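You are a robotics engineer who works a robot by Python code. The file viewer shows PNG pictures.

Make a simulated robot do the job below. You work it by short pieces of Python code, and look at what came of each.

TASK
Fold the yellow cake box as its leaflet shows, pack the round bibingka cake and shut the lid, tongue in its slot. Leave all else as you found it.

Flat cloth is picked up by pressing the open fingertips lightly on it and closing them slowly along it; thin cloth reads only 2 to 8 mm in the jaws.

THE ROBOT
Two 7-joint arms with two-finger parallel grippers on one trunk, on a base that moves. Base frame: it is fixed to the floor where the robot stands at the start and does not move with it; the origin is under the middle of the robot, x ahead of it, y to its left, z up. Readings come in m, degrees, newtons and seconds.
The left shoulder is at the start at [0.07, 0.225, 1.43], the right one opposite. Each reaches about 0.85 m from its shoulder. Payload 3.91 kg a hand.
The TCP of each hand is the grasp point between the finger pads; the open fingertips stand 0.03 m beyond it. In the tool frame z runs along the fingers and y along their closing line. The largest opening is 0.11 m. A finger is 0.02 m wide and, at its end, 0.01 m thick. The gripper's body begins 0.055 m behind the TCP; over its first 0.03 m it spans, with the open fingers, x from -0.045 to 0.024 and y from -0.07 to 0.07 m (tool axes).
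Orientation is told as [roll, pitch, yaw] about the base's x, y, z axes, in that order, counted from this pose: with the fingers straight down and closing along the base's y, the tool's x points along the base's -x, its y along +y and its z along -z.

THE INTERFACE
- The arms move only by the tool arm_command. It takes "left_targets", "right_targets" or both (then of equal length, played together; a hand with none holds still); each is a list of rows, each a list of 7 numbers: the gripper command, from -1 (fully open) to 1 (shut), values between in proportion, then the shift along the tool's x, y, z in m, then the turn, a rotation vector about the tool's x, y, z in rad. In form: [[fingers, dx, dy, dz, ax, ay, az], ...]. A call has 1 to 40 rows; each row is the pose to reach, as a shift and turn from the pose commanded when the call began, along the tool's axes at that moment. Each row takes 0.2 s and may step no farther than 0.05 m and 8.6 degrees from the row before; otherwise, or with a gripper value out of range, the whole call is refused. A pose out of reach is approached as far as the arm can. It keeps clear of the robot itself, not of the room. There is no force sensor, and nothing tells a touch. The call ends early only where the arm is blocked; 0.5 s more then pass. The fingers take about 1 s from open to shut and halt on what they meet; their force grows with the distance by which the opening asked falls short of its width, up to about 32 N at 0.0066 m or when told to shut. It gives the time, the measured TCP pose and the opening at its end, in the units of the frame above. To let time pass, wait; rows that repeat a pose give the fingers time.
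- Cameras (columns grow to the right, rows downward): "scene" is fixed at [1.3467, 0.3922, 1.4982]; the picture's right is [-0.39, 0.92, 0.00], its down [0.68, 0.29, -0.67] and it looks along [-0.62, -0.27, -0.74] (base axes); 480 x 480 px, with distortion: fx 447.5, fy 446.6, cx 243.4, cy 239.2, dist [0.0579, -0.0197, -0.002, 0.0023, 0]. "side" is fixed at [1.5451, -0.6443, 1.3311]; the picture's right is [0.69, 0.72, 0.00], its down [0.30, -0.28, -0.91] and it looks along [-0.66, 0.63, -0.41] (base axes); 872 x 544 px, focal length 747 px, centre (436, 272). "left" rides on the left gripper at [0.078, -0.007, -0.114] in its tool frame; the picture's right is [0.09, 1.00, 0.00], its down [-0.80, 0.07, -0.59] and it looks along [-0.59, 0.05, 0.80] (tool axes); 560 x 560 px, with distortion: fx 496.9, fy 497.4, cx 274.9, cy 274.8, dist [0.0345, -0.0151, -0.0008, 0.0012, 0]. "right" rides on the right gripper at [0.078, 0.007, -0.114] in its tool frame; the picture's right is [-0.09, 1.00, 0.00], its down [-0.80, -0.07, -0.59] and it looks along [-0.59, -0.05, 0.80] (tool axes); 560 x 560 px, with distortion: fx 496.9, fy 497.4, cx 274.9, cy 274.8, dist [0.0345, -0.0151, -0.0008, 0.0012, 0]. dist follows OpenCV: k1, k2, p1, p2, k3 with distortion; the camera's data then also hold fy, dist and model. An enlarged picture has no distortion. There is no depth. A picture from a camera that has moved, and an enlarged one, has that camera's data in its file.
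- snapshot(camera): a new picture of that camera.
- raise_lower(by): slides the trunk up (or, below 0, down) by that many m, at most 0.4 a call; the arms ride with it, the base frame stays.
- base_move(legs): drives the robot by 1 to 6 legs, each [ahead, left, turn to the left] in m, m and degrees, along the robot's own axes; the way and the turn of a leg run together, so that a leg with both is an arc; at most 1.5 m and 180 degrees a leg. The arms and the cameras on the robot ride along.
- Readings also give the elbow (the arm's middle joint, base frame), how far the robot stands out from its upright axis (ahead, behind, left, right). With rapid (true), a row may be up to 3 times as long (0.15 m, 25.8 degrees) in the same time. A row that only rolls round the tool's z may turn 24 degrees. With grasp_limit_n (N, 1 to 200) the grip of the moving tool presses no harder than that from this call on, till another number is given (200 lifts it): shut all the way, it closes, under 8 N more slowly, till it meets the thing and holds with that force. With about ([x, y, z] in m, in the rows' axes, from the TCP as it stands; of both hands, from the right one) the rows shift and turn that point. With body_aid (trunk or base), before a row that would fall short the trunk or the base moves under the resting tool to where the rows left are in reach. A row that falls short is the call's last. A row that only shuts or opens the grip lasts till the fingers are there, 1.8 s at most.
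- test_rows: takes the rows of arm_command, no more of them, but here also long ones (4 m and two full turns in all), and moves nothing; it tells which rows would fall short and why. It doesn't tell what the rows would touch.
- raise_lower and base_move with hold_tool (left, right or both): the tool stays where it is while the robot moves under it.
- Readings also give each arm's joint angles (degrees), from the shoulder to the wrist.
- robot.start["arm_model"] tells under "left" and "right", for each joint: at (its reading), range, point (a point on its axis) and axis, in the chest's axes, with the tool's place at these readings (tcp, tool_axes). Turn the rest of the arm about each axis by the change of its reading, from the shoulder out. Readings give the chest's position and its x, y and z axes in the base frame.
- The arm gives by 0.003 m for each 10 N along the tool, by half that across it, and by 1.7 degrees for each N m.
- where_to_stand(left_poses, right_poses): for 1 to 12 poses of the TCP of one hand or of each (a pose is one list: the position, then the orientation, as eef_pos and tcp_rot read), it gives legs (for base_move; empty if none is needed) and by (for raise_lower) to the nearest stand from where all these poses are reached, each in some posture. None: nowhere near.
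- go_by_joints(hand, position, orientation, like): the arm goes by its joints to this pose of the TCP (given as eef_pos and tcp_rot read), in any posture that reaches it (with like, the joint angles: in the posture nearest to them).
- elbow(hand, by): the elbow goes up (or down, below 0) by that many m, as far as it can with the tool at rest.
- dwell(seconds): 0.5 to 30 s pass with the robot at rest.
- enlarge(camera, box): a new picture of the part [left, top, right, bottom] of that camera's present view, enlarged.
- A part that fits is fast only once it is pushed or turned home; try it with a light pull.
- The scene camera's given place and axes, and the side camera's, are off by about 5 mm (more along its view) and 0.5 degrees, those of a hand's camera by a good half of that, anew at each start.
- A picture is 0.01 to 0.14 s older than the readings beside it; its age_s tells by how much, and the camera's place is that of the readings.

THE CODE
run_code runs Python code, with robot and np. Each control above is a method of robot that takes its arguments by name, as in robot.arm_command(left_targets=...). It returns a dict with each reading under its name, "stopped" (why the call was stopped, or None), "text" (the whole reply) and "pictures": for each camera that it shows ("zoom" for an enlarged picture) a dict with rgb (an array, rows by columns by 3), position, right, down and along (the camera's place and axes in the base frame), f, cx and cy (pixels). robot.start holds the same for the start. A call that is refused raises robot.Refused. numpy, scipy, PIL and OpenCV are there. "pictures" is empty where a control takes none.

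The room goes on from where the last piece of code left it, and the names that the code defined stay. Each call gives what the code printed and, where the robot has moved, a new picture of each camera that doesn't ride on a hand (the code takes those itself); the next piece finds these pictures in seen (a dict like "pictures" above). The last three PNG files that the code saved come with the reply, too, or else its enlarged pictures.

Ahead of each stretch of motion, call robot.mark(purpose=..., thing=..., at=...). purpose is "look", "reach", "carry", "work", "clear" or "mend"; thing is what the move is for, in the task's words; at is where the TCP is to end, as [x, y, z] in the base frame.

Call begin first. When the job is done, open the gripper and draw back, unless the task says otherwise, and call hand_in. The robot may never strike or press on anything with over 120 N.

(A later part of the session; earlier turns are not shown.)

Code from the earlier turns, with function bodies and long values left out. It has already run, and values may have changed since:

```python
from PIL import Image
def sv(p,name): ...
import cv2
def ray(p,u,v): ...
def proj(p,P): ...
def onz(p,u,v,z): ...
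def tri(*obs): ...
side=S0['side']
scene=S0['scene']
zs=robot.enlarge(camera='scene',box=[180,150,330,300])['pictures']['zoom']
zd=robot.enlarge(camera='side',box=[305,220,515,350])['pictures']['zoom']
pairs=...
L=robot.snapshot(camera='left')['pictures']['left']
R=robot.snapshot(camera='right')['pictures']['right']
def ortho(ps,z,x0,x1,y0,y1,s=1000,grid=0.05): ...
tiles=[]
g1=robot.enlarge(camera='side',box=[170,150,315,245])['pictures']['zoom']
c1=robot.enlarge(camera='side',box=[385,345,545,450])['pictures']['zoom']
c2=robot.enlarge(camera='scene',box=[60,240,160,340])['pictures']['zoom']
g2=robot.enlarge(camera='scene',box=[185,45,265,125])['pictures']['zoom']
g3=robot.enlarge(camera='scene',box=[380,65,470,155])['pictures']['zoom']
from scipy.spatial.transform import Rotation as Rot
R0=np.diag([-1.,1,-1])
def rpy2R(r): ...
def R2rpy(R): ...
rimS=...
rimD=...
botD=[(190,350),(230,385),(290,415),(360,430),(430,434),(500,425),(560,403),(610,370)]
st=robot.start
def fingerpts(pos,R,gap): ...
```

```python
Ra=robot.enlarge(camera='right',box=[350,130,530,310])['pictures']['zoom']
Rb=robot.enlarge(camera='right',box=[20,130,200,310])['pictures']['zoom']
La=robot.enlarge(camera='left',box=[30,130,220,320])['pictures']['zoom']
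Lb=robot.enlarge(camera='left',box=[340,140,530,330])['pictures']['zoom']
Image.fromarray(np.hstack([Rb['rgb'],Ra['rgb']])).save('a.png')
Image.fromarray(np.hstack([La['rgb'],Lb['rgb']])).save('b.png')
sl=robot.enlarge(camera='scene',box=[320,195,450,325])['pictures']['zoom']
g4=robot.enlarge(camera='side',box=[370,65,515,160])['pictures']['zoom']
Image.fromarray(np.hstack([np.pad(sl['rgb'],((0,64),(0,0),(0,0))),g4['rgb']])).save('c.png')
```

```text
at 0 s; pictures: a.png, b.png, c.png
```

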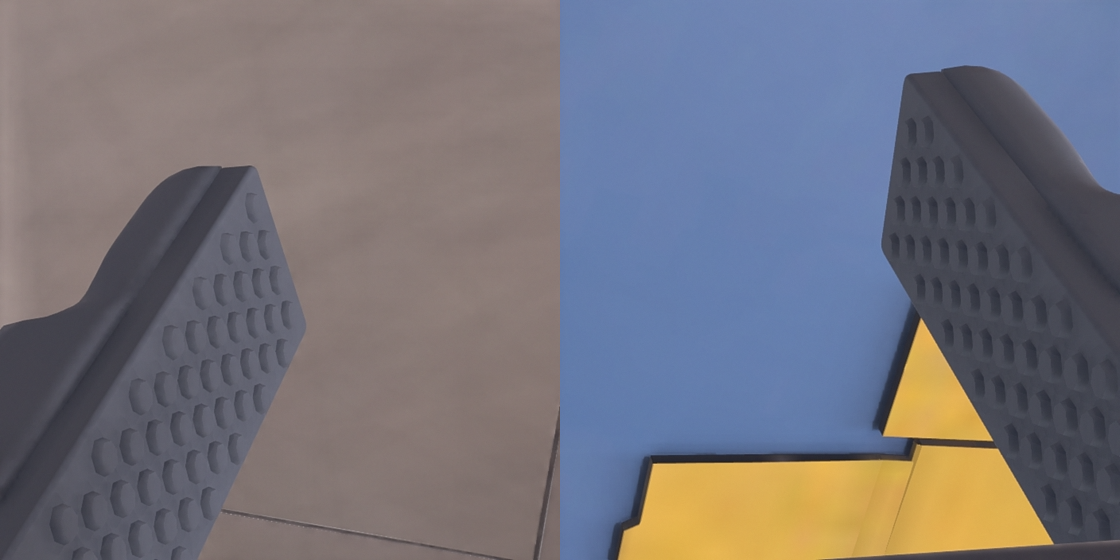

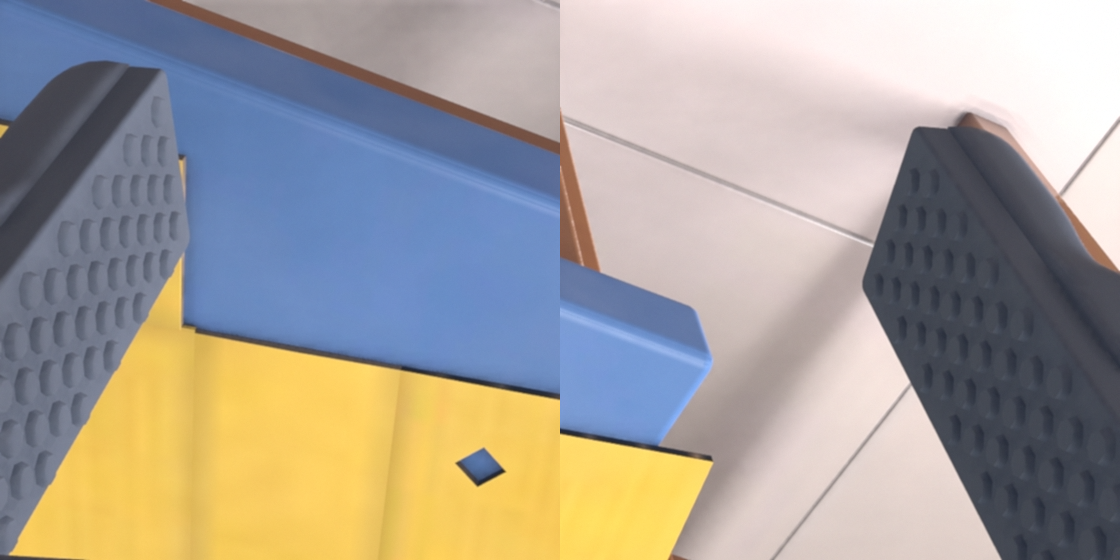

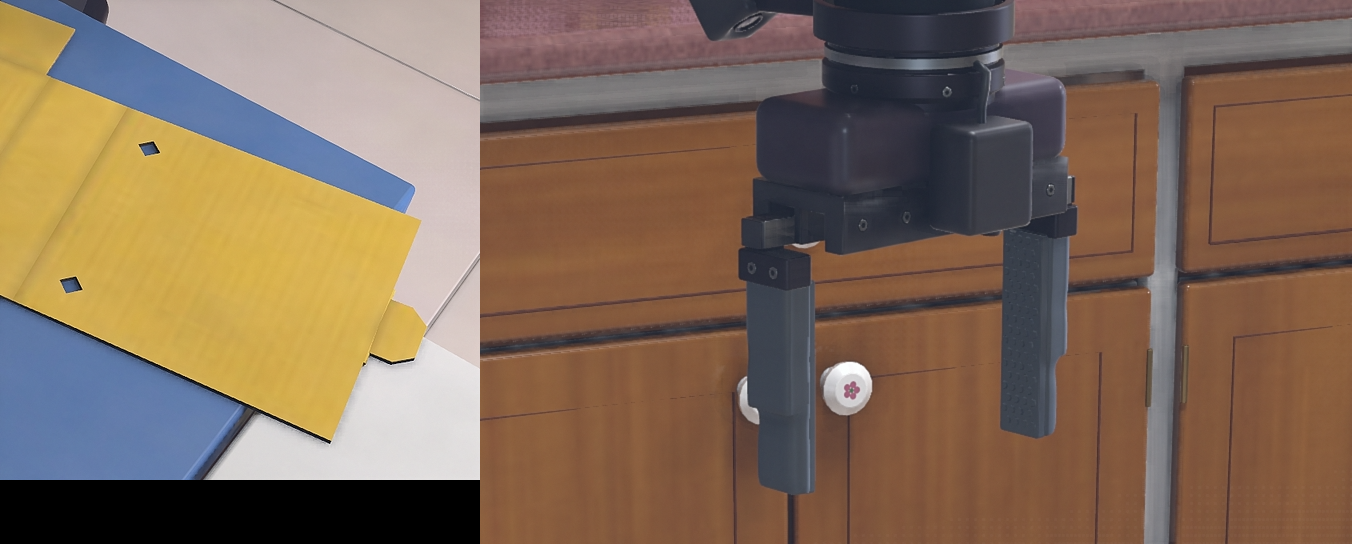

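```python
from scipy.optimize import least_squares
CAL={c:np.zeros(6) for c in ['scene','side','left','right']}
def tag(p,c): p['cam']=c; return p
for p in [scene,zs,g2,g3,sl,c2]+tiles: tag(p,'scene')
for p in [side,zd,g1,g4,c1]: tag(p,'side')
for p in [L,La,Lb]: tag(p,'left')
for p in [R,Ra,Rb]: tag(p,'right')
def cor(p,cal=None):
    c=(cal or CAL)[p['cam']]
    A=np.array([p['right'],p['down'],p['along']],float).T
    u,_,vt=np.linalg.svd(A);A=u@vt
    B=A@Rot.from_rotvec(c[3:]).as_matrix()
    q=dict(p);q['position']=np.array(p['position'])+A@c[:3];q['right'],q['down'],q['along']=B.T
    return q
KN=[] # (pic,(u,v),pos,R,sx,sy,gap)
pr,Rr=np.array(st['right_eef_pos']),rpy2R(st['right_tcp_rot']);pl,Rl=np.array(st['left_eef_pos']),rpy2R(st['left_tcp_rot'])
for p,uv,sx,sy in [(Rb,(256,166),1,-1),(Rb,(307,329),-1,-1),(Ra,(345,74),1,1),(Ra,(321,250),-1,1),(g1,(313,493),-1,-1),(g1,(605,390),1,1),(g1,(640,404),-1,1),(g2,(114,378),-1,-1),(g2,(133,360),1,-1),(g2,(356,434),-1,1)]: KN.append((p,uv,pr,Rr,sx,sy,0.11))
for p,uv,sx,sy in [(La,(164,69),1,-1),(La,(189,245),-1,-1),(Lb,(355,128),1,1),(Lb,(302,288),-1,1),(g4,(336,491),-1,-1),(g4,(521,429),1,1),(g4,(554,437),-1,1),(g3,(56,328),-1,-1),(g3,(347,393),-1,1)]: KN.append((p,uv,pl,Rl,sx,sy,0.11))
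TP={k:[(zs,a),(zd,b)] for k,(a,b) in pairs.items()}
TP['innerNear'].append((Ra,(92,462)));TP['earNearTip'].append((Ra,(324,435)))
TP['diaNear']=[(La,(481,466)),(sl,(149.5,149)),(zd,(746,135))]
TP['lidNear']=[(Lb,(152,461)),(sl,(420,219))]
TP['sideNearRear']=[(La,(183,160)),(sl,(75,29)),(zd,(520,123))]
TP['notchNear']=[(La,(183,327)),(sl,(48,75)),(zd,(577,154))]
FLAT=list(TP)
for n,a,b in [('yolk1',(146,175),(333,234)),('yolk2',(278,146),(356,123)),('yolk3',(223,248),(525,189)),('triv',(184,407),(702,380))]: TP[n]=[(c2,a),(c1,b)]
TP['lt1']=[(scene,(309,206)),(side,(561,150))];TP['lt2']=[(scene,(76,413)),(side,(773,238))]
ZTOP=[None]
def BA(verbose=True):
    global CAL,PTS
    cams=list(CAL);names=list(TP)
    x0=np.r_[np.concatenate([CAL[c] for c in cams]),0.01,0.03,0.763,np.concatenate([tri(*[(cor(p),*uv) for p,uv in TP[n]])[0] for n in names])]
    def sig(p): return {'scene':max(1.5,0.45*447/p['f']*p['f']/447*p['f']/447*0.8),'side':2.0,'left':2.0,'right':2.0}[p['cam']]
    def res(x):
        cal={c:x[6*i:6*i+6] for i,c in enumerate(cams)};w,tz,zt=x[24:27];P=x[27:].reshape(-1,3);r=[]
        for c in cams:
            k=1 if c in('scene','side') else 0.6
            r+=list(cal[c][:3]/(0.005*k))+list(cal[c][3:]/(np.radians(0.5)*k))
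        r+=[(w-0.01)/0.001,(tz-0.03)/0.0005]
        if ZTOP[0]: r.append((zt-ZTOP[0])/0.0004)
        for p,uv,pos,Rm,sx,sy,gap in KN:
            r+=list((proj(cor(p,cal),pos+Rm@np.array([sx*w,sy*gap/2,tz]))[0]-uv)/(sig(p)*1.3))
        for n,Q in zip(names,P):
            for p,uv in TP[n]: r+=list((proj(cor(p,cal),Q)[0]-uv)/sig(p))
            if n in FLAT: r.append((Q[2]-zt)/0.0004)
        return np.array(r)
    s=least_squares(res,x0,x_scale=0.001,loss='soft_l1')
    x=s.x;CAL={c:x[6*i:6*i+6] for i,c in enumerate(cams)};PTS=dict(zip(names,x[27:].reshape(-1,3)))
    if verbose:
        print('rms',np.sqrt((res(x)**2).mean()),'w,tz,zt',x[24:27].round(4))
        for c in cams: print(c,(CAL[c][:3]*1000).round(1),np.degrees(CAL[c][3:]).round(2))
BA()
for n in PTS: print(n,PTS[n].round(4))
# arm model
AM=st['arm_model']
def fk(h,q,all=False):
    m=AM[h];T=np.eye(4);pts=[]
    for i in range(7):
        a=np.array(m['axis'][i]);a=a/np.linalg.norm(a);p=np.array(m['point'][i])
        pts.append(T[:3,:3]@p+T[:3,3])
        Ri=Rot.from_rotvec(a*np.radians(q[i]-m['at'][i])).as_matrix();Ti=np.eye(4);Ti[:3,:3]=Ri;Ti[:3,3]=p-Ri@p;T=T@Ti
    P=T[:3,:3]@np.array(m['tcp'])+T[:3,3];Rm=T[:3,:3]@np.array(m['tool_axes']).T
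    return (P,Rm,pts) if all else (P,Rm)
def ik(h,P,Rm,stand,q0=None):
    x,y,hd,zc=stand;Rc=Rot.from_euler('z',hd,degrees=True).as_matrix();c=np.array([x,y,zc])
    Pc=Rc.T@(np.array(P)-c);Rl_=Rc.T@Rm;rg=np.array(AM[h]['range'])
    q0=np.array(AM[h]['at'] if q0 is None else q0,float)
    def res(q):
        p,r=fk(h,q);u,_,vt=np.linalg.svd(r@Rl_.T)
        return np.r_[(p-Pc)*1000,Rot.from_matrix(u@vt).as_rotvec()*300,(q-q0)*0.003]
    s=least_squares(res,np.clip(q0,rg[:,0]+2.1,rg[:,1]-2.1),bounds=(rg[:,0]+2,rg[:,1]-2))
    return s.x,float(np.linalg.norm(s.fun[:6])),Rc@fk(h,s.x,True)[2][3]+c
```

```text
rms 0.5108840454444982 w,tz,zt [0.0096 0.0299 0.7631]
scene [0.6 1.  4.4] [-0.17  0.02  0.61]
side [-1.8 -0.9  1.9] [-0.01  0.19 -0.12]
left [-0.3  0.9 11.2] [-0.08 -0.1   0.13]
right [-2.7  3.7  3.2] [0.02 0.03 0.05]
innerNear [0.558  0.0114 0.7631]
innerFar [ 0.7169 -0.0107  0.7632]
earNearTip [0.5551 0.0567 0.7633]
earFarTip [0.7326 0.0317 0.7632]
earFarC1 [0.765  0.0272 0.7631]
earFarC2 [0.7773 0.0451 0.7632]
sideFarEar [0.7836 0.0841 0.7632]
sideNearEar [0.5202 0.1216 0.7631]
earNearC1 [0.5232 0.0609 0.7632]
earNearC2 [0.516  0.0821 0.7633]
cutFar [0.7392 0.0905 0.7631]
cutNear [0.5644 0.1152 0.7631]
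diaNear [0.6289 0.3634 0.763 ]
lidNear [0.6239 0.5194 0.7631]
sideNearRear [0.5448 0.2961 0.7631]
notchNear [0.5909 0.2902 0.7631]
yolk1 [ 0.9766 -0.0854  0.8098]
yolk2 [ 0.9436 -0.045   0.8092]
yolk3 [ 0.9946 -0.0365  0.8094]
triv [ 1.0468 -0.0282  0.7756]
lt1 [0.8518 0.2893 1.0236]
lt2 [1.2458 0.1584 1.026 ]
at 0 s; pictures: none, as the robot has not moved
```

```python
def Rz(d): return Rot.from_euler('z',d,degrees=True).as_matrix()
def Rx(d): return Rot.from_euler('x',d,degrees=True).as_matrix()
def Ry(d): return Rot.from_euler('y',d,degrees=True).as_matrix()
def Rax(a,d): a=np.array(a,float); return Rot.from_rotvec(a/np.linalg.norm(a)*np.radians(d)).as_matrix()
# blank frame now
U=PTS['lidNear']-PTS['notchNear'];print('U ang',np.degrees(np.arctan2(U[1],U[0])))
U=PTS['sideNearRear']-PTS['sideNearEar'];print('U ang',np.degrees(np.arctan2(U[1],U[0])))
V=PTS['sideFarEar']-PTS['sideNearEar'];print('V ang',np.degrees(np.arctan2(V[1],V[0])),np.linalg.norm(V))
ang=81.9
O=(PTS['cutFar']+PTS['cutNear'])/2
Rb_=Rz(ang-90)
for n in FLAT: print(n,(Rb_.T@(PTS[n]-O)).round(4))
for n,p,uv in [('backcreaseFar',zs,(377,373)),('sideFarRear',zs,(344,418)),('lidcreaseNear',La,(402,370)),('backcreaseNear',La,(196,332)),('lidFar',sl,(331,439)),('tong1',sl,(392,299)),('tong2',sl,(370,353)),('tongtip1',sl,(427,327)),('tongtip2',sl,(415,358)),('strip1',Ra,(359,446)),('strip2',Ra,(352,462)),('strip0',Ra,(335,462)),('slotA',zs,(165,149)),('slotA2',zs,(168,150)),('slotB',zs,(130,187)),('slotB2',zs,(134,188)),('bs1',zs,(258,142)),('bs2',zs,(263,144)),('bs3',zs,(234,170)),('bs4',zs,(239,172)),('tabtip',zs,(114,120))]:
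    print(n,(Rb_.T@(onz(cor(p),*uv,0.7631)-O)).round(4))
print('table corners',onz(cor(R),259,20,0.76),onz(cor(L),388,261,0.76),onz(cor(R),202,320,0.76),onz(cor(scene),0,293,0.76))
print(O)
for stand in [(0.12,0.04,0,1.28),(0.12,0.04,0,1.22),(0.14,0.04,0,1.25)]:
    print(stand)
    for h,P,Rm in [('left',(0.667,0.25,0.79),Rx(-25)@Rz(-98)@R0),('left',(0.57,0.115,0.79),Rx(-25)@Rz(-90)@R0),
               ('right',(0.66,0.02,0.79),Ry(3)@Rz(90)@R0),('right',(0.635,0.02,0.81),Ry(-35)@Rz(90)@R0),('right',(0.48,0.02,0.79),Ry(-3)@Rz(90)@R0),('right',(0.50,0.02,0.81),Ry(35)@Rz(90)@R0),
               ('right',(0.57,-0.15,0.78),Rx(30)@R0),('right',(0.57,0.0,0.9),R0),('right',(0.48,0.0,0.88),Rz(90)@R0)]:
        q,e,el=ik(h,P,Rm,stand);print(h,P,q.round(0),round(e,1),el.round(2))
```

```text
U ang 81.80161641836015
U ang 81.97984260988365
V ang -8.120789347920478 0.26602989515486425
innerNear [-0.08   -0.1037  0.    ]
innerFar [ 8.040e-02 -1.033e-01  1.000e-04]
earNearTip [-0.0892 -0.0593  0.0002]
earFarTip [ 0.09   -0.059   0.0001]
earFarC1 [ 0.1227 -0.0589 -0.    ]
earFarC2 [ 1.324e-01 -3.950e-02  1.000e-04]
sideFarEar [ 1.331e-01 -0.000e+00  1.000e-04]
sideNearEar [-1.329e-01  1.000e-04  1.000e-04]
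earNearC1 [-0.1214 -0.0597  0.0002]
earNearC2 [-0.1315 -0.0397  0.0002]
cutFar [0.0883 0.0001 0.    ]
cutNear [-0.0883 -0.0001 -0.    ]
diaNear [-0.0594  0.2547 -0.    ]
lidNear [-0.0863  0.4085  0.    ]
sideNearRear [-1.332e-01  1.763e-01  1.000e-04]
notchNear [-0.0867  0.1769 -0.    ]
backcreaseFar [0.0893 0.1775 0.    ]
sideFarRear [0.1327 0.1756 0.    ]
lidcreaseNear [-0.0859  0.2312  0.    ]
backcreaseNear [-0.0859  0.1801  0.    ]
lidFar [0.0857 0.4095 0.    ]
tong1 [-0.0205  0.4111  0.    ]
tong2 [0.0218 0.4111 0.    ]
tongtip1 [-0.0111  0.4328  0.    ]
tongtip2 [0.0128 0.4328 0.    ]
strip1 [-0.0868 -0.0516  0.    ]
strip2 [-0.0828 -0.0519  0.    ]
strip0 [-0.0826 -0.0553  0.    ]
slotA [-0.0232 -0.0552  0.    ]
slotA2 [-0.0234 -0.0526  0.    ]
slotB [ 0.0247 -0.0556  0.    ]
slotB2 [ 0.0241 -0.0525  0.    ]
bs1 [-0.0655  0.0013  0.    ]
bs2 [-0.0655  0.0057  0.    ]
bs3 [-0.0297  0.0011  0.    ]
bs4 [-0.0297  0.0054  0.    ]
tabtip [-0.0313 -0.1063  0.    ]
table corners [ 0.40808459 -0.04769789  0.76      ] [0.59224359 0.51070294 0.76      ] [ 0.58511168 -0.10538081  0.76      ] [ 1.05189805 -0.25966504  0.76      ]
[0.65182502 0.10283467 0.76307616]
(0.12, 0.04, 0, 1.28)
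left (0.667, 0.25, 0.79) [ 28.  -8.  36.  59. -41. -91. -84.] 0.0 [0.34 0.23 1.03]
left (0.57, 0.115, 0.79) [  8. -21.  23.  81. -61. -89. -49.] 0.0 [0.25 0.16 1.  ]
right (0.66, 0.02, 0.79) [ 34.  -9. -18.  47. -41. -84. -30.] 0.0 [ 0.37 -0.14  1.05]
right (0.635, 0.02, 0.81) [ 32.  22. -69.  87. -11. -65. -10.] 0.0 [ 0.34 -0.28  1.04]
right (0.48, 0.02, 0.79) [ -2.   2. -28.  96. -44. -91. -18.] 0.0 [ 0.19 -0.19  0.98]
right (0.5, 0.02, 0.81) [  15.  -17.  -14.   64.   -0. -113.  -69.] 32.5 [ 0.28 -0.1   1.01]
right (0.57, -0.15, 0.78) [ 11. -21.  27.  84.  27. -98. -50.] 0.0 [ 0.26 -0.09  1.01]
right (0.57, 0.0, 0.9) [  10.   -6.  -25.   97.   -2. -109.   27.] 0.0 [ 0.26 -0.15  0.99]
right (0.48, 0.0, 0.88) [  -7.   -9.  -20.  110.  -33. -109.  -39.] 0.0 [ 0.17 -0.13  0.98]
(0.12, 0.04, 0, 1.22)
left (0.667, 0.25, 0.79) [  29.  -15.   40.   71.  -36. -102.  -90.] 0.0 [0.34 0.2  0.97]
left (0.57, 0.115, 0.79) [   2.  -21.    0.   96.   25. -100. -115.] 0.0 [0.22 0.16 0.94]
right (0.66, 0.02, 0.79) [ 31. -13. -10.  59. -42. -97. -33.] 0.0 [ 0.35 -0.12  0.98]
right (0.635, 0.02, 0.81) [ 30.  22. -59.  95. -23. -73.  -7.] 0.0 [ 0.34 -0.28  0.98]
right (0.48, 0.02, 0.79) [  -6.   -4.  -25.  105.  -38. -102.  -29.] 0.0 [ 0.18 -0.16  0.92]
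right (0.5, 0.02, 0.81) [  13.  -17.  -15.   71.   -0. -113.  -67.] 79.9 [ 0.27 -0.09  0.95]
right (0.57, -0.15, 0.78) [   9.  -21.   24.   95.   18. -107.  -38.] 0.0 [ 0.25 -0.09  0.94]
right (0.57, 0.0, 0.9) [  12.   -6.  -25.  103.    0. -113.   26.] 23.4 [ 0.27 -0.15  0.93]
right (0.48, 0.0, 0.88) [  -2.    1.  -32.  118.    0. -113.  -58.] 18.7 [ 0.19 -0.18  0.92]
(0.14, 0.04, 0, 1.25)
left (0.667, 0.25, 0.79) [ 26. -15.  40.  71. -39. -99. -89.] 0.0 [0.35 0.2  0.99]
left (0.57, 0.115, 0.79) [   1.  -21.   -2.   94.   44.  -96. -132.] 0.0 [0.23 0.16 0.97]
right (0.66, 0.02, 0.79) [ 28. -11. -13.  60. -44. -93. -30.] 0.0 [ 0.36 -0.13  1.  ]
right (0.635, 0.02, 0.81) [ 31.  24. -67.  95. -16. -70.  -6.] 0.0 [ 0.36 -0.29  1.01]
right (0.48, 0.02, 0.79) [ -7.   0. -27. 104. -40. -97. -23.] 0.0 [ 0.19 -0.18  0.95]
right (0.5, 0.02, 0.81) [   8.  -16.  -16.   74.   -0. -113.  -67.] 60.7 [ 0.27 -0.1   0.97]
right (0.57, -0.15, 0.78) [   6.  -21.   23.   93.   28. -103.  -48.] 0.0 [ 0.25 -0.09  0.97]
right (0.57, 0.0, 0.9) [   8.   -4.  -27.  104.    0. -113.   27.] 6.7 [ 0.27 -0.15  0.96]
right (0.48, 0.0, 0.88) [  -7.   -2.  -29.  118.  -13. -113.  -49.] 0.0 [ 0.19 -0.17  0.95]
at 0 s; pictures: none, as the robot has not moved
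```

```python
from scipy.interpolate import PchipInterpolator, CubicHermiteSpline
CMD={};LAST={}
def gval(gap): return float(np.clip(1-gap/0.055,-1,1))
def meas(h,r=None):
    r=r or LAST['r'];return np.array(r[h+'_eef_pos']),rpy2R(r[h+'_tcp_rot'])
def sync(r,hands=('left','right')):
    LAST['r']=r
    for h in hands:
        p,Rm=meas(h,r);CMD[h]=[p,Rm,CMD[h][2] if h in CMD else 0.11]
def rep(r):
    LAST['r']=r
    print('t',r['t'],'stopped',r['stopped'],'base',r.get('robot x, y, heading'),'chest z',r['chest position'][2])
    for h in('left','right'):
        p,Rm=meas(h,r);d=(p-CMD[h][0])*1000;e=np.degrees(Rot.from_matrix(Rm@CMD[h][1].T).as_rotvec())
        print(' ',h,p.round(4),r[h+'_tcp_rot'],'gap',r[h+'_finger_gap'],'dev mm',d.round(1),'deg',e.round(1),'q',np.round(r[h+'_joint angles']).astype(int).tolist())
    t=r['text'].split('\n')
    for l in t:
        if not any(l.startswith(k) for k in('t:','left_','right_','trunk travel','robot x','stands out','chest')) and l.strip(): print('  |',l)
def traj(h,wps,smooth=True):
    # wps: (pos,R,gap,nrows); None keeps the previous value
    p0,Rs,g0=CMD[h];T=[0];X=[np.r_[p0,0,0,0,g0]];Rp=Rs
    for p,Rm,g,n in wps:
        p=X[-1][:3] if p is None else np.array(p,float);Rm=Rp if Rm is None else Rm;g=X[-1][6] if g is None else g;Rp=Rm
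        rv=Rot.from_matrix(Rm@Rs.T).as_rotvec()
        if np.linalg.norm(rv-X[-1][3:6])>np.pi: rv=rv-2*np.pi*rv/np.linalg.norm(rv)
        T.append(T[-1]+n);X.append(np.r_[p,rv,g])
    T=np.array(T,float);X=np.array(X);t=np.arange(1,T[-1]+1)
    if smooth:
        d=PchipInterpolator(T,X).derivative()(T);d[0]*=0.4;d[-1]*=0.2;Y=CubicHermiteSpline(T,X,d)(t)
    else: Y=np.stack([np.interp(t,T,X[:,i]) for i in range(7)],1)
    return [(y[:3],Rot.from_rotvec(y[3:6]).as_matrix()@Rs,float(y[6])) for y in Y]
def rows(h,tr):
    p0,Rs,_=CMD[h]
    return [[gval(g)]+[float(v) for v in Rs.T@(p-p0)]+[float(v) for v in Rot.from_matrix(Rs.T@Rm).as_rotvec()] for p,Rm,g in tr]
def play(left=None,right=None,test=False,quiet=False,**kw):
    tr={h:list(t) for h,t in(('left',left),('right',right)) if t}
    n=max(len(t) for t in tr.values())
    for t in tr.values(): t+= [t[-1]]*(n-len(t))
    for h,t in tr.items():
        pp,Rp=CMD[h][:2]
        for i,(p,Rm,g) in enumerate(t):
            dp=np.linalg.norm(p-pp);da=np.degrees(Rot.from_matrix(Rm@Rp.T).magnitude())
            roll=np.degrees(np.arccos(np.clip(Rm[:,2]@Rp[:,2],-1,1)))<0.01 and dp<1e-5
            assert dp<0.05 and (da<8.55 or (roll and da<24)),(h,i,dp,da);pp,Rp=p,Rm
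    if test:
        r=robot.test_rows(**{h+'_targets':rows(h,t) for h,t in tr.items()});print('TEST',r['text'][:900]);return r
    for k in range(0,n,40):
        r=robot.arm_command(**{h+'_targets':rows(h,t[k:k+40]) for h,t in tr.items()},**kw)
        for h,t in tr.items(): CMD[h]=list(t[k:k+40][-1])
        if r['stopped']: print('STOPPED',r['stopped']);break
    LAST['r']=r
    if not quiet: rep(r)
    return r
def snap(c): return tag(robot.snapshot(camera=c)['pictures'][c],c)
def zoom(c,box): return tag(robot.enlarge(camera=c,box=[int(v) for v in box])['pictures']['zoom'],c)
def zoomat(c,P,half):
    p=snap(c);u,v=proj(cor(p),P)[0];h,w=p['rgb'].shape[:2];hx=half*w/h
    u=np.clip(u,hx,w-hx);v=np.clip(v,half,h-half);return zoom(c,[u-hx,v-half,u+hx,v+half])
BOX={'O':np.array([O[0],O[1],0.763]),'ang':81.9}
def RB(): return Rz(BOX['ang']-90)
def B(a,b,z=0): return BOX['O']+RB()@np.array([a,b,z])
def toB(P): return RB().T@(np.array(P)-BOX['O'])
def tcp_for(P,Rm,off): return np.array(P)-Rm@np.array(off)
sync(st)
robot.mark(purpose='reach',thing='yellow cake box',at=[0.672,0.25,0.80])
r=robot.base_move(legs=[[0.12,0.04,0]]);sync(r);rep(r)
r=robot.raise_lower(by=-0.11,hold_tool='right');sync(r);rep(r)
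RL=RB()@Rx(-25)@Rz(-90)@R0
pL=tcp_for(B(0,0.145,0.0),RL,[0.0096,0,0.03]);print(pL)
tl=traj('left',[(pL+[0,0.01,0.035],RL,0.07,14),(pL+[0,0,0.006],None,None,4)])
RR=Ry(3)@Rz(90)@R0
tr_=traj('right',[((0.63,-0.04,0.88),RR,0.11,18)])
play(tl,tr_,test=True)
```

```text
t 2.0 stopped None base [0.1238, 0.0402, 0.1] chest z 1.4299
  left [0.5771 0.4534 0.9646] [-0.1, 0.0, -0.1] gap 0.1101 dev mm [0. 0. 0.] deg [0. 0. 0.] q [8, 4, 26, 88, 2, -96, -28]
  right [ 5.644e-01 -7.000e-04  8.987e-01] [-0.1, 0.1, -0.1] gap 0.1102 dev mm [0. 0. 0.] deg [0. 0. 0.] q [6, -3, -26, 80, -2, -86, 28]
t 4.4 stopped None base [0.1238, 0.0402, 0.1] chest z 1.3227
  left [0.5771 0.454  0.8553] [-0.1, 0.0, -0.1] gap 0.1101 dev mm [0. 0. 0.] deg [0. 0. 0.] q [8, 4, 26, 88, 1, -96, -27]
  right [ 0.5652 -0.001   0.8995] [-0.1, 0.1, -0.1] gap 0.1102 dev mm [0. 0. 0.] deg [0. 0. 0.] q [6, -4, -25, 96, -2, -103, 28]
[0.6728162  0.25032641 0.79424637]
Traceback (most recent call last):
  File "code12", line 73, in <module>
    play(tl,tr_,test=True)
    ~~~~^^^^^^^^^^^^^^^^^^
  File "code12", line 44, in play
    assert dp<0.05 and (da<8.55 or (roll and da<24)),(h,i,dp,da);pp,Rp=p,Rm
           ^^^^^^^^^^^^^^^^^^^^^^^^^^^^^^^^^^^^^^^^^
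AssertionError: ('left', 3, np.float64(0.018253177720236716), np.float64(9.005020389390094))
at 4 s; pictures: scene, side
```

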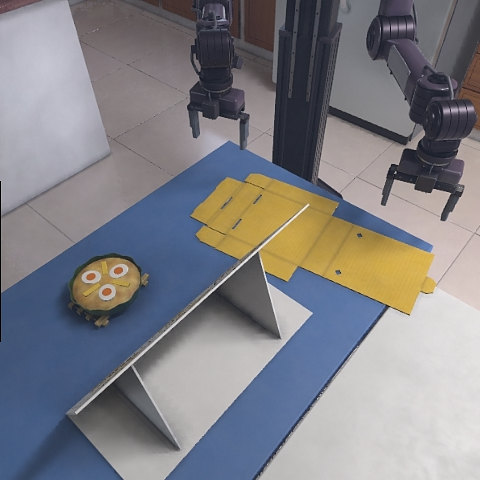

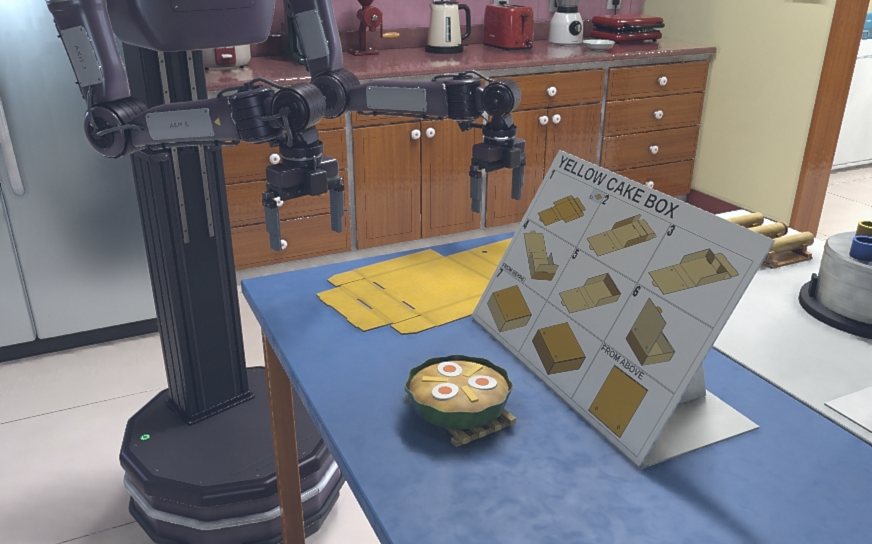

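```python
np.set_printoptions(suppress=True,precision=4,linewidth=160)
L1=snap('left');R1=snap('right')
def orthoB(ps,z,a0,a1,b0,b1,s=3000,grid=0.02,plane='top',off=0):
    As=np.arange(a1,a0,-1/s);Bs=np.arange(b1,b0,-1/s);A_,B_=np.meshgrid(As,Bs,indexing='ij')
    P=(np.stack([A_,B_,np.full_like(A_,z)],-1).reshape(-1,3))@RB().T+BOX['O']
    out=np.zeros(A_.shape+(3,),np.uint8)
    for p in ps:
        pc=cor(p);uv=proj(pc,P).reshape(A_.shape+(2,)).astype(np.float32);h,w=p['rgb'].shape[:2]
        m=(uv[...,0]>1)&(uv[...,0]<w-2)&(uv[...,1]>1)&(uv[...,1]<h-2)
        out[m]=cv2.remap(np.ascontiguousarray(p['rgb']),uv[...,0],uv[...,1],cv2.INTER_CUBIC)[m]
    for a in np.arange(np.ceil(a0/grid)*grid,a1,grid):
        i=int(round((a1-a)*s));cv2.putText(out,f'{a*1000:.0f}',(2,i+4),0,0.4,(255,0,0),1)
        for b in np.arange(np.ceil(b0/grid)*grid,b1,grid): cv2.circle(out,(int(round((b1-b)*s)),i),1,(255,0,0),-1)
    for b in np.arange(np.ceil(b0/grid)*grid,b1,grid): cv2.putText(out,f'{b*1000:.0f}',(int(round((b1-b)*s))-10,12),0,0.4,(255,0,0),1)
    return out
Rt=[zoom('right',b) for b in ([190,130,390,330],[360,130,560,330])]
Image.fromarray(orthoB([R1]+Rt,0,-0.15,0.04,-0.12,0.1,5000,0.01)).save('a.png')
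Image.fromarray(np.hstack([L1['rgb'],R1['rgb']])).save('b.png')
tl=traj('left',[(pL+[0,0.01,0.03],RL,0.07,16),(pL+[0,0,0.004],None,None,4)])
tr_=traj('right',[((0.63,-0.04,0.88),RR,0.11,20)])
play(tl,tr_,test=True);
```

```text
TEST right hand would fall short: row 4, 5, 6, 7, 8, 9, 10, 11, 12, 13, 14, 15, 16, 17, 18, 19, 20 (row 4: the arm would meet the robot's body; short by 0.003 m and 4.0 degrees; another posture of the arm reaches the last pose; with body_aid the robot looks for a place from which the rows are in reach)
at 4 s; pictures: scene, side, a.png, b.png
```

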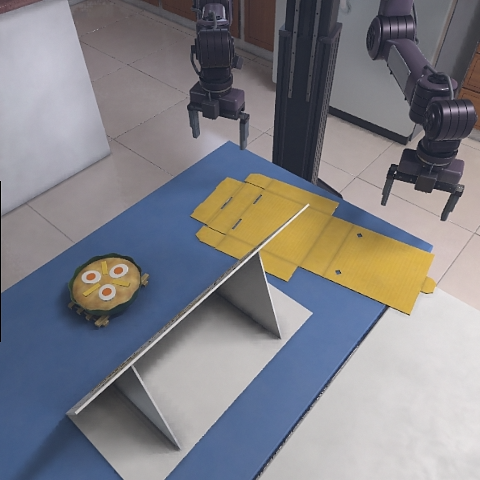

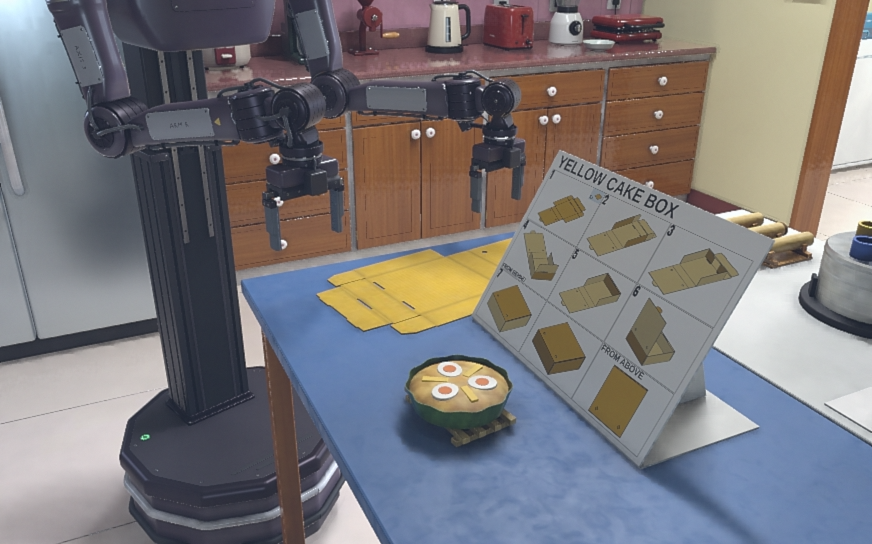

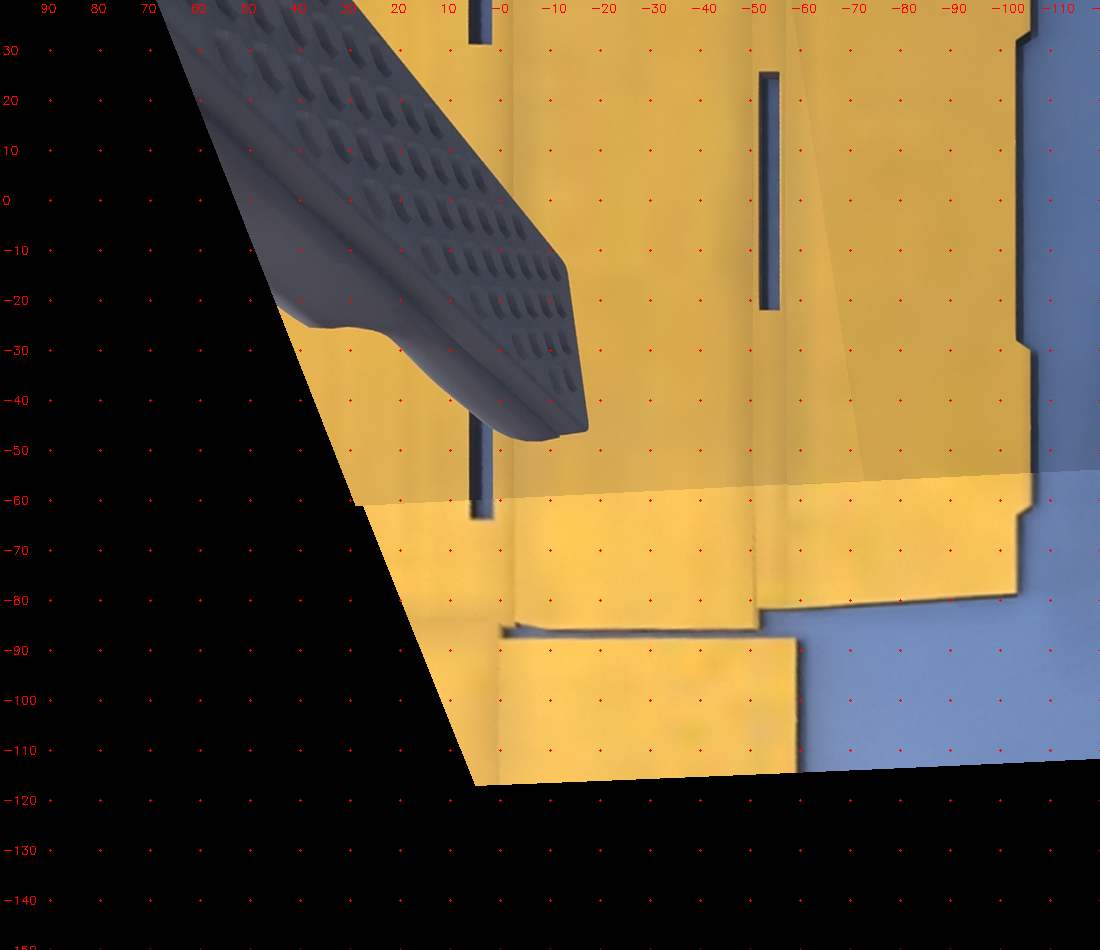

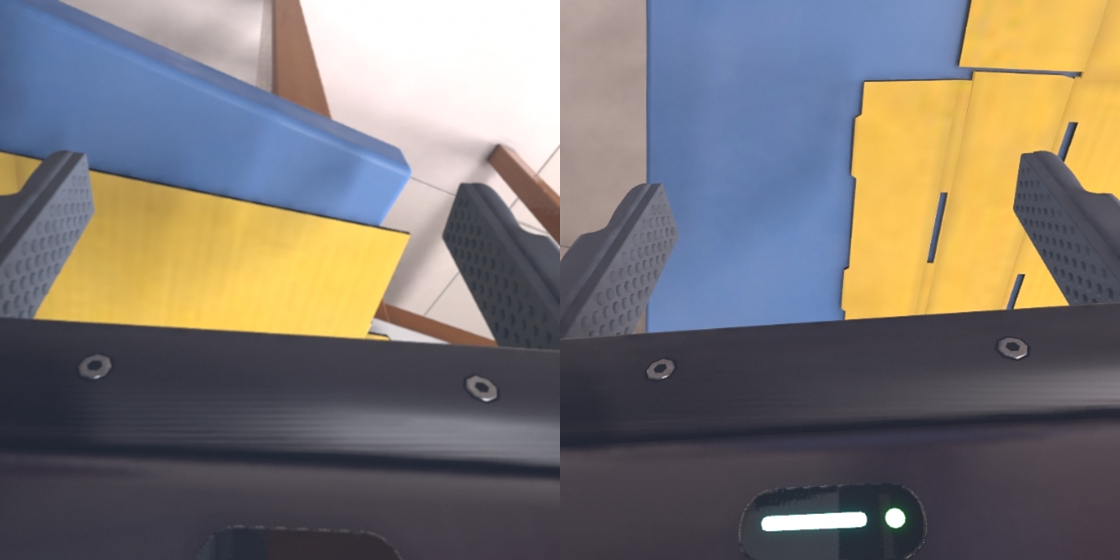

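```python
tr_=traj('right',[((0.625,-0.03,0.865),Rz(8)@R0,0.11,5),((0.645,-0.05,0.85),RR,0.11,15)])
play(tl,tr_,test=True);
```

```text
TEST every row is in reach
at 4 s; pictures: scene, side
```

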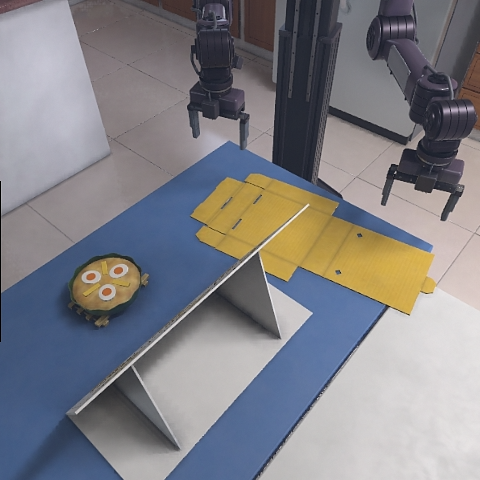

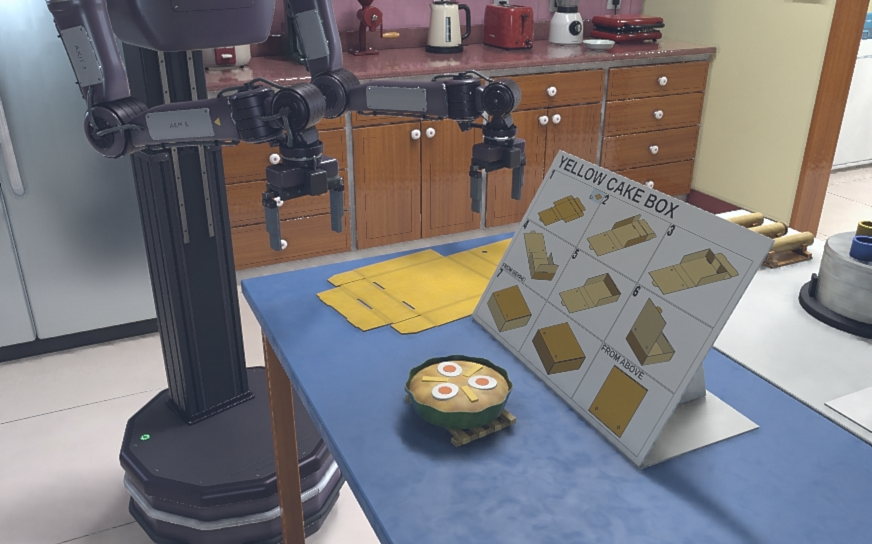

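```python
robot.mark(purpose='reach',thing='yellow cake box (base of the blank)',at=pL.tolist())
r=play(tl,tr_)
r=play(left=traj('left',[(pL+[0,0,-0.002],None,None,3)]))
```

```text
t 11.1 stopped None base [0.1238, 0.0402, 0.1] chest z 1.3203
  left [0.6717 0.2501 0.8004] [-0.4, -24.7, -97.9] gap 0.0703 dev mm [-1.1 -0.2  2.2] deg [0.3 0.3 0. ] q [29, -5, 33, 52, -37, -88, -86]
  right [ 0.6447 -0.0506  0.8489] [3.1, 0.2, 90.0] gap 0.1102 dev mm [-0.3 -0.6 -1.1] deg [-0.2  0.1 -0. ] q [28, -6, -4, 60, -72, -93, -12]
  | left joints allow a turn about the tool's z of: [140.0, -360.0]
  | right joints allow a turn about the tool's z of: [10.0, -170.0]
t 11.8 stopped None base [0.1238, 0.0402, 0.1] chest z 1.3204
  left [0.672  0.2498 0.7938] [-0.2, -24.8, -98.3] gap 0.0702 dev mm [-0.8 -0.5  1.6] deg [ 0.2  0.2 -0.3] q [29, -5, 32, 50, -36, -87, -87]
  right [ 0.6444 -0.0506  0.849 ] [3.1, 0.2, 90.0] gap 0.1102 dev mm [-0.6 -0.6 -1. ] deg [-0.2  0.1 -0. ] q [28, -6, -4, 60, -72, -93, -12]
  | left joints allow a turn about the tool's z of: [140.0, -360.0]
at 12 s; pictures: scene, side
```

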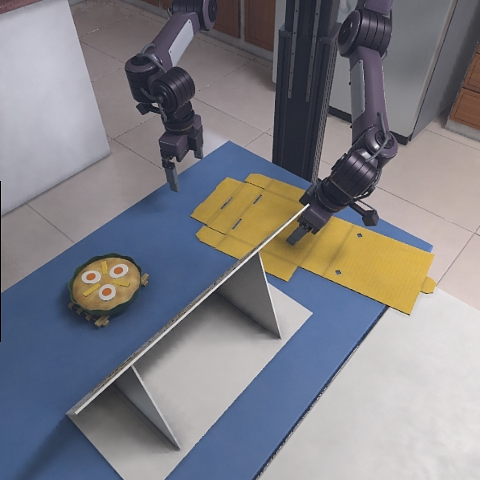

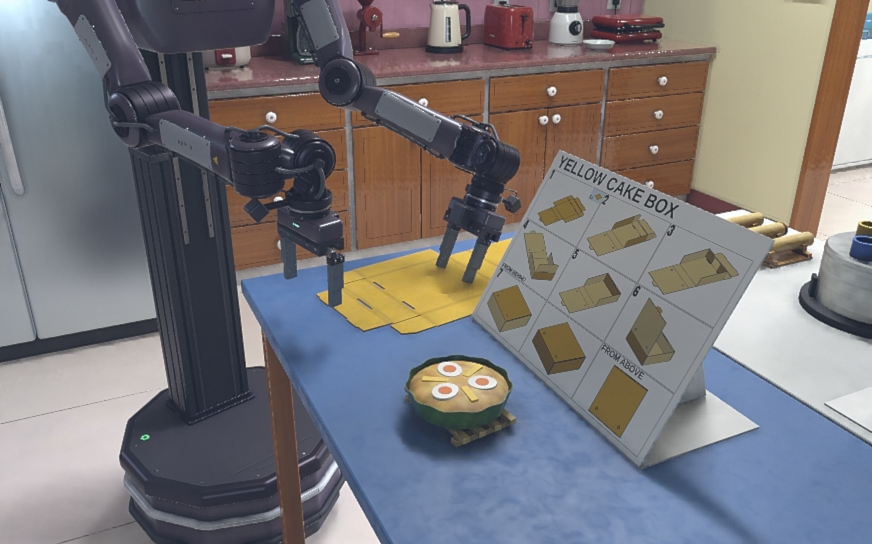

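```python
r=play(left=traj('left',[(pL+[0,0,-0.0055],None,None,2)]))
L2=snap('left');R2=snap('right')
z1=zoomat('side',B(0,0.145,0.01),45)
Image.fromarray(np.hstack([L2['rgb'],R2['rgb']])).save('b.png');sv(z1,'a.png')
```

```text
t 12.5 stopped None base [0.1237, 0.0402, 0.1] chest z 1.3208
  left [0.672  0.25   0.7935] [-0.1, -24.8, -98.3] gap 0.0702 dev mm [-0.8 -0.3  4.8] deg [ 0.2  0.1 -0.2] q [30, -4, 32, 49, -36, -86, -87]
  right [ 0.6437 -0.0512  0.8489] [3.1, 0.2, 90.0] gap 0.1102 dev mm [-1.3 -1.2 -1.1] deg [-0.2  0.1 -0. ] q [28, -5, -4, 59, -71, -93, -13]
  | left joints allow a turn about the tool's z of: [220.0, -360.0]
at 13 s; pictures: scene, side, b.png, a.png
```

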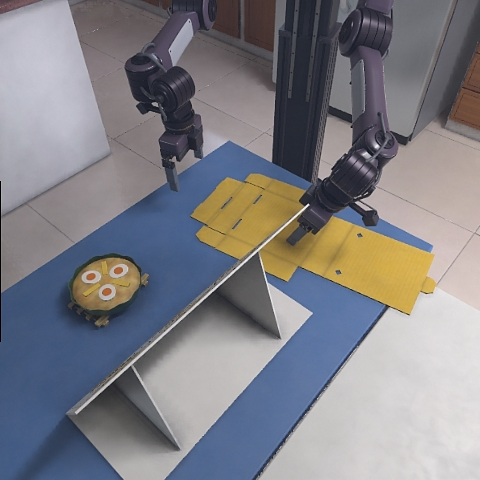

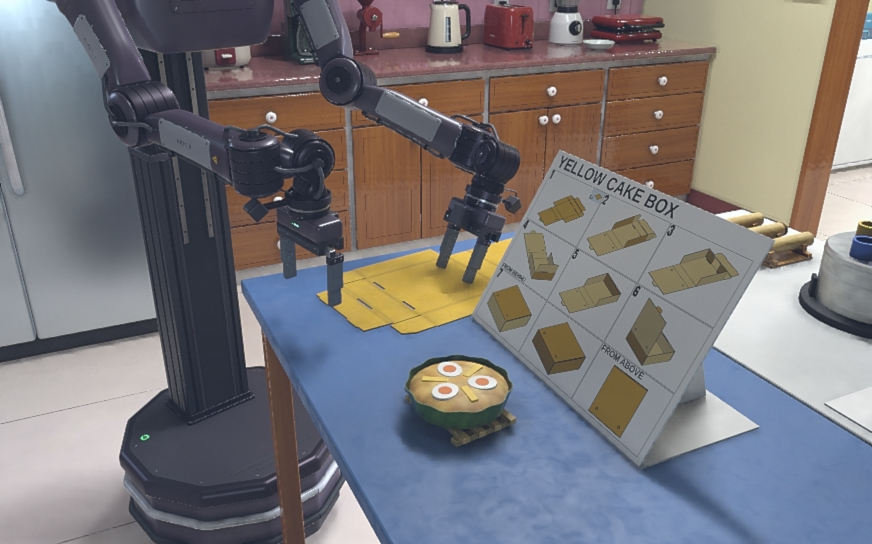

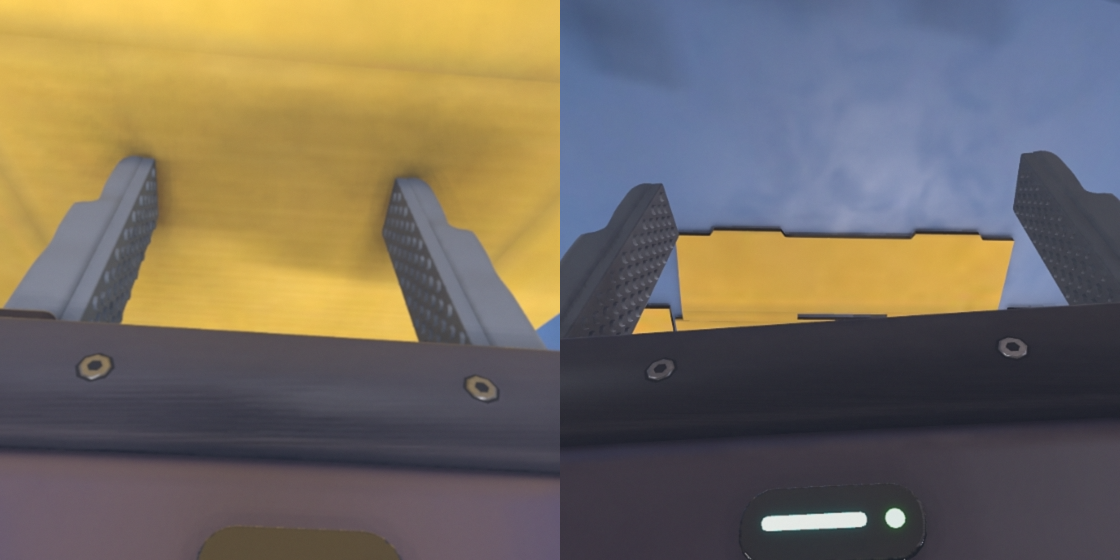

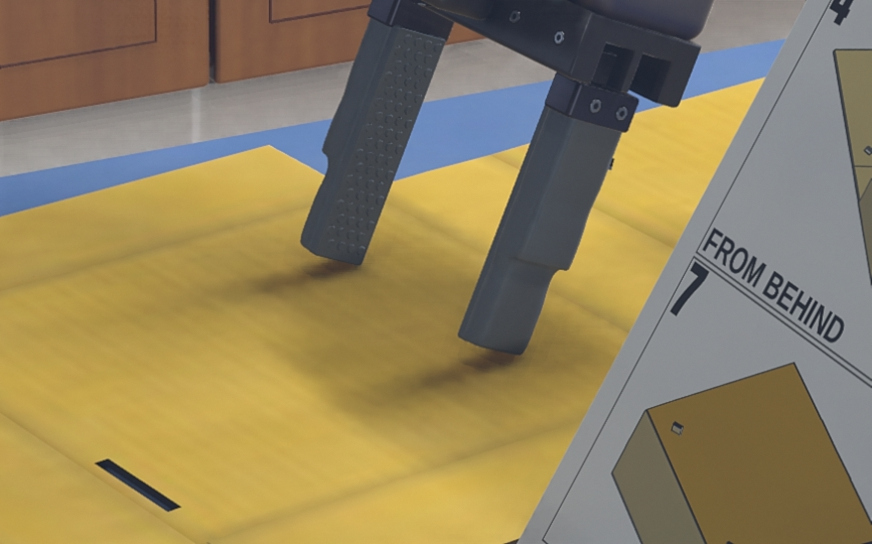

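```python
O2=np.array([0.568,-0.028,0.763]);dR=Rz(90-BOX['ang'])
pT=O2+dR@(CMD['left'][0]-BOX['O']);RT=dR@CMD['left'][1]
tl=traj('left',[(pT,RT,None,14)])
t=play(tl,test=True)
if 'every row' in t['text']:
    robot.mark(purpose='work',thing='yellow cake box (slide the blank to the table corner)',at=pT.tolist())
    r=play(tl)
    BOX['O']=O2;BOX['ang']=90
    zs2=zoomat('scene',B(0,0.12,0),115);zd2=zoomat('side',B(0,0.05,0),75);R3=snap('right')
    Image.fromarray(np.vstack([orthoB([zs2],0,-0.17,0.17,-0.15,0.46,2000),orthoB([zd2],0,-0.17,0.17,-0.15,0.46,2000)])).save('a.png');sv(R3,'b.png')
```

```text
TEST every row is in reach
t 16.4 stopped None base [0.1238, 0.0402, 0.1] chest z 1.3181
  left [0.5686 0.123  0.7946] [0.1, -24.7, -90.1] gap 0.0702 dev mm [0.6 2.  5.9] deg [ 0.3 -0.1 -0.1] q [7, -10, 13, 75, -68, -76, -35]
  right [ 0.6433 -0.0499  0.8492] [3.1, 0.2, 90.0] gap 0.1102 dev mm [-1.7  0.1 -0.8] deg [-0.2  0.1 -0. ] q [28, -6, -4, 59, -71, -93, -13]
  | left joints allow a turn about the tool's z of: [240.0, 0.0]
at 16 s; pictures: scene, side, a.png, b.png
```

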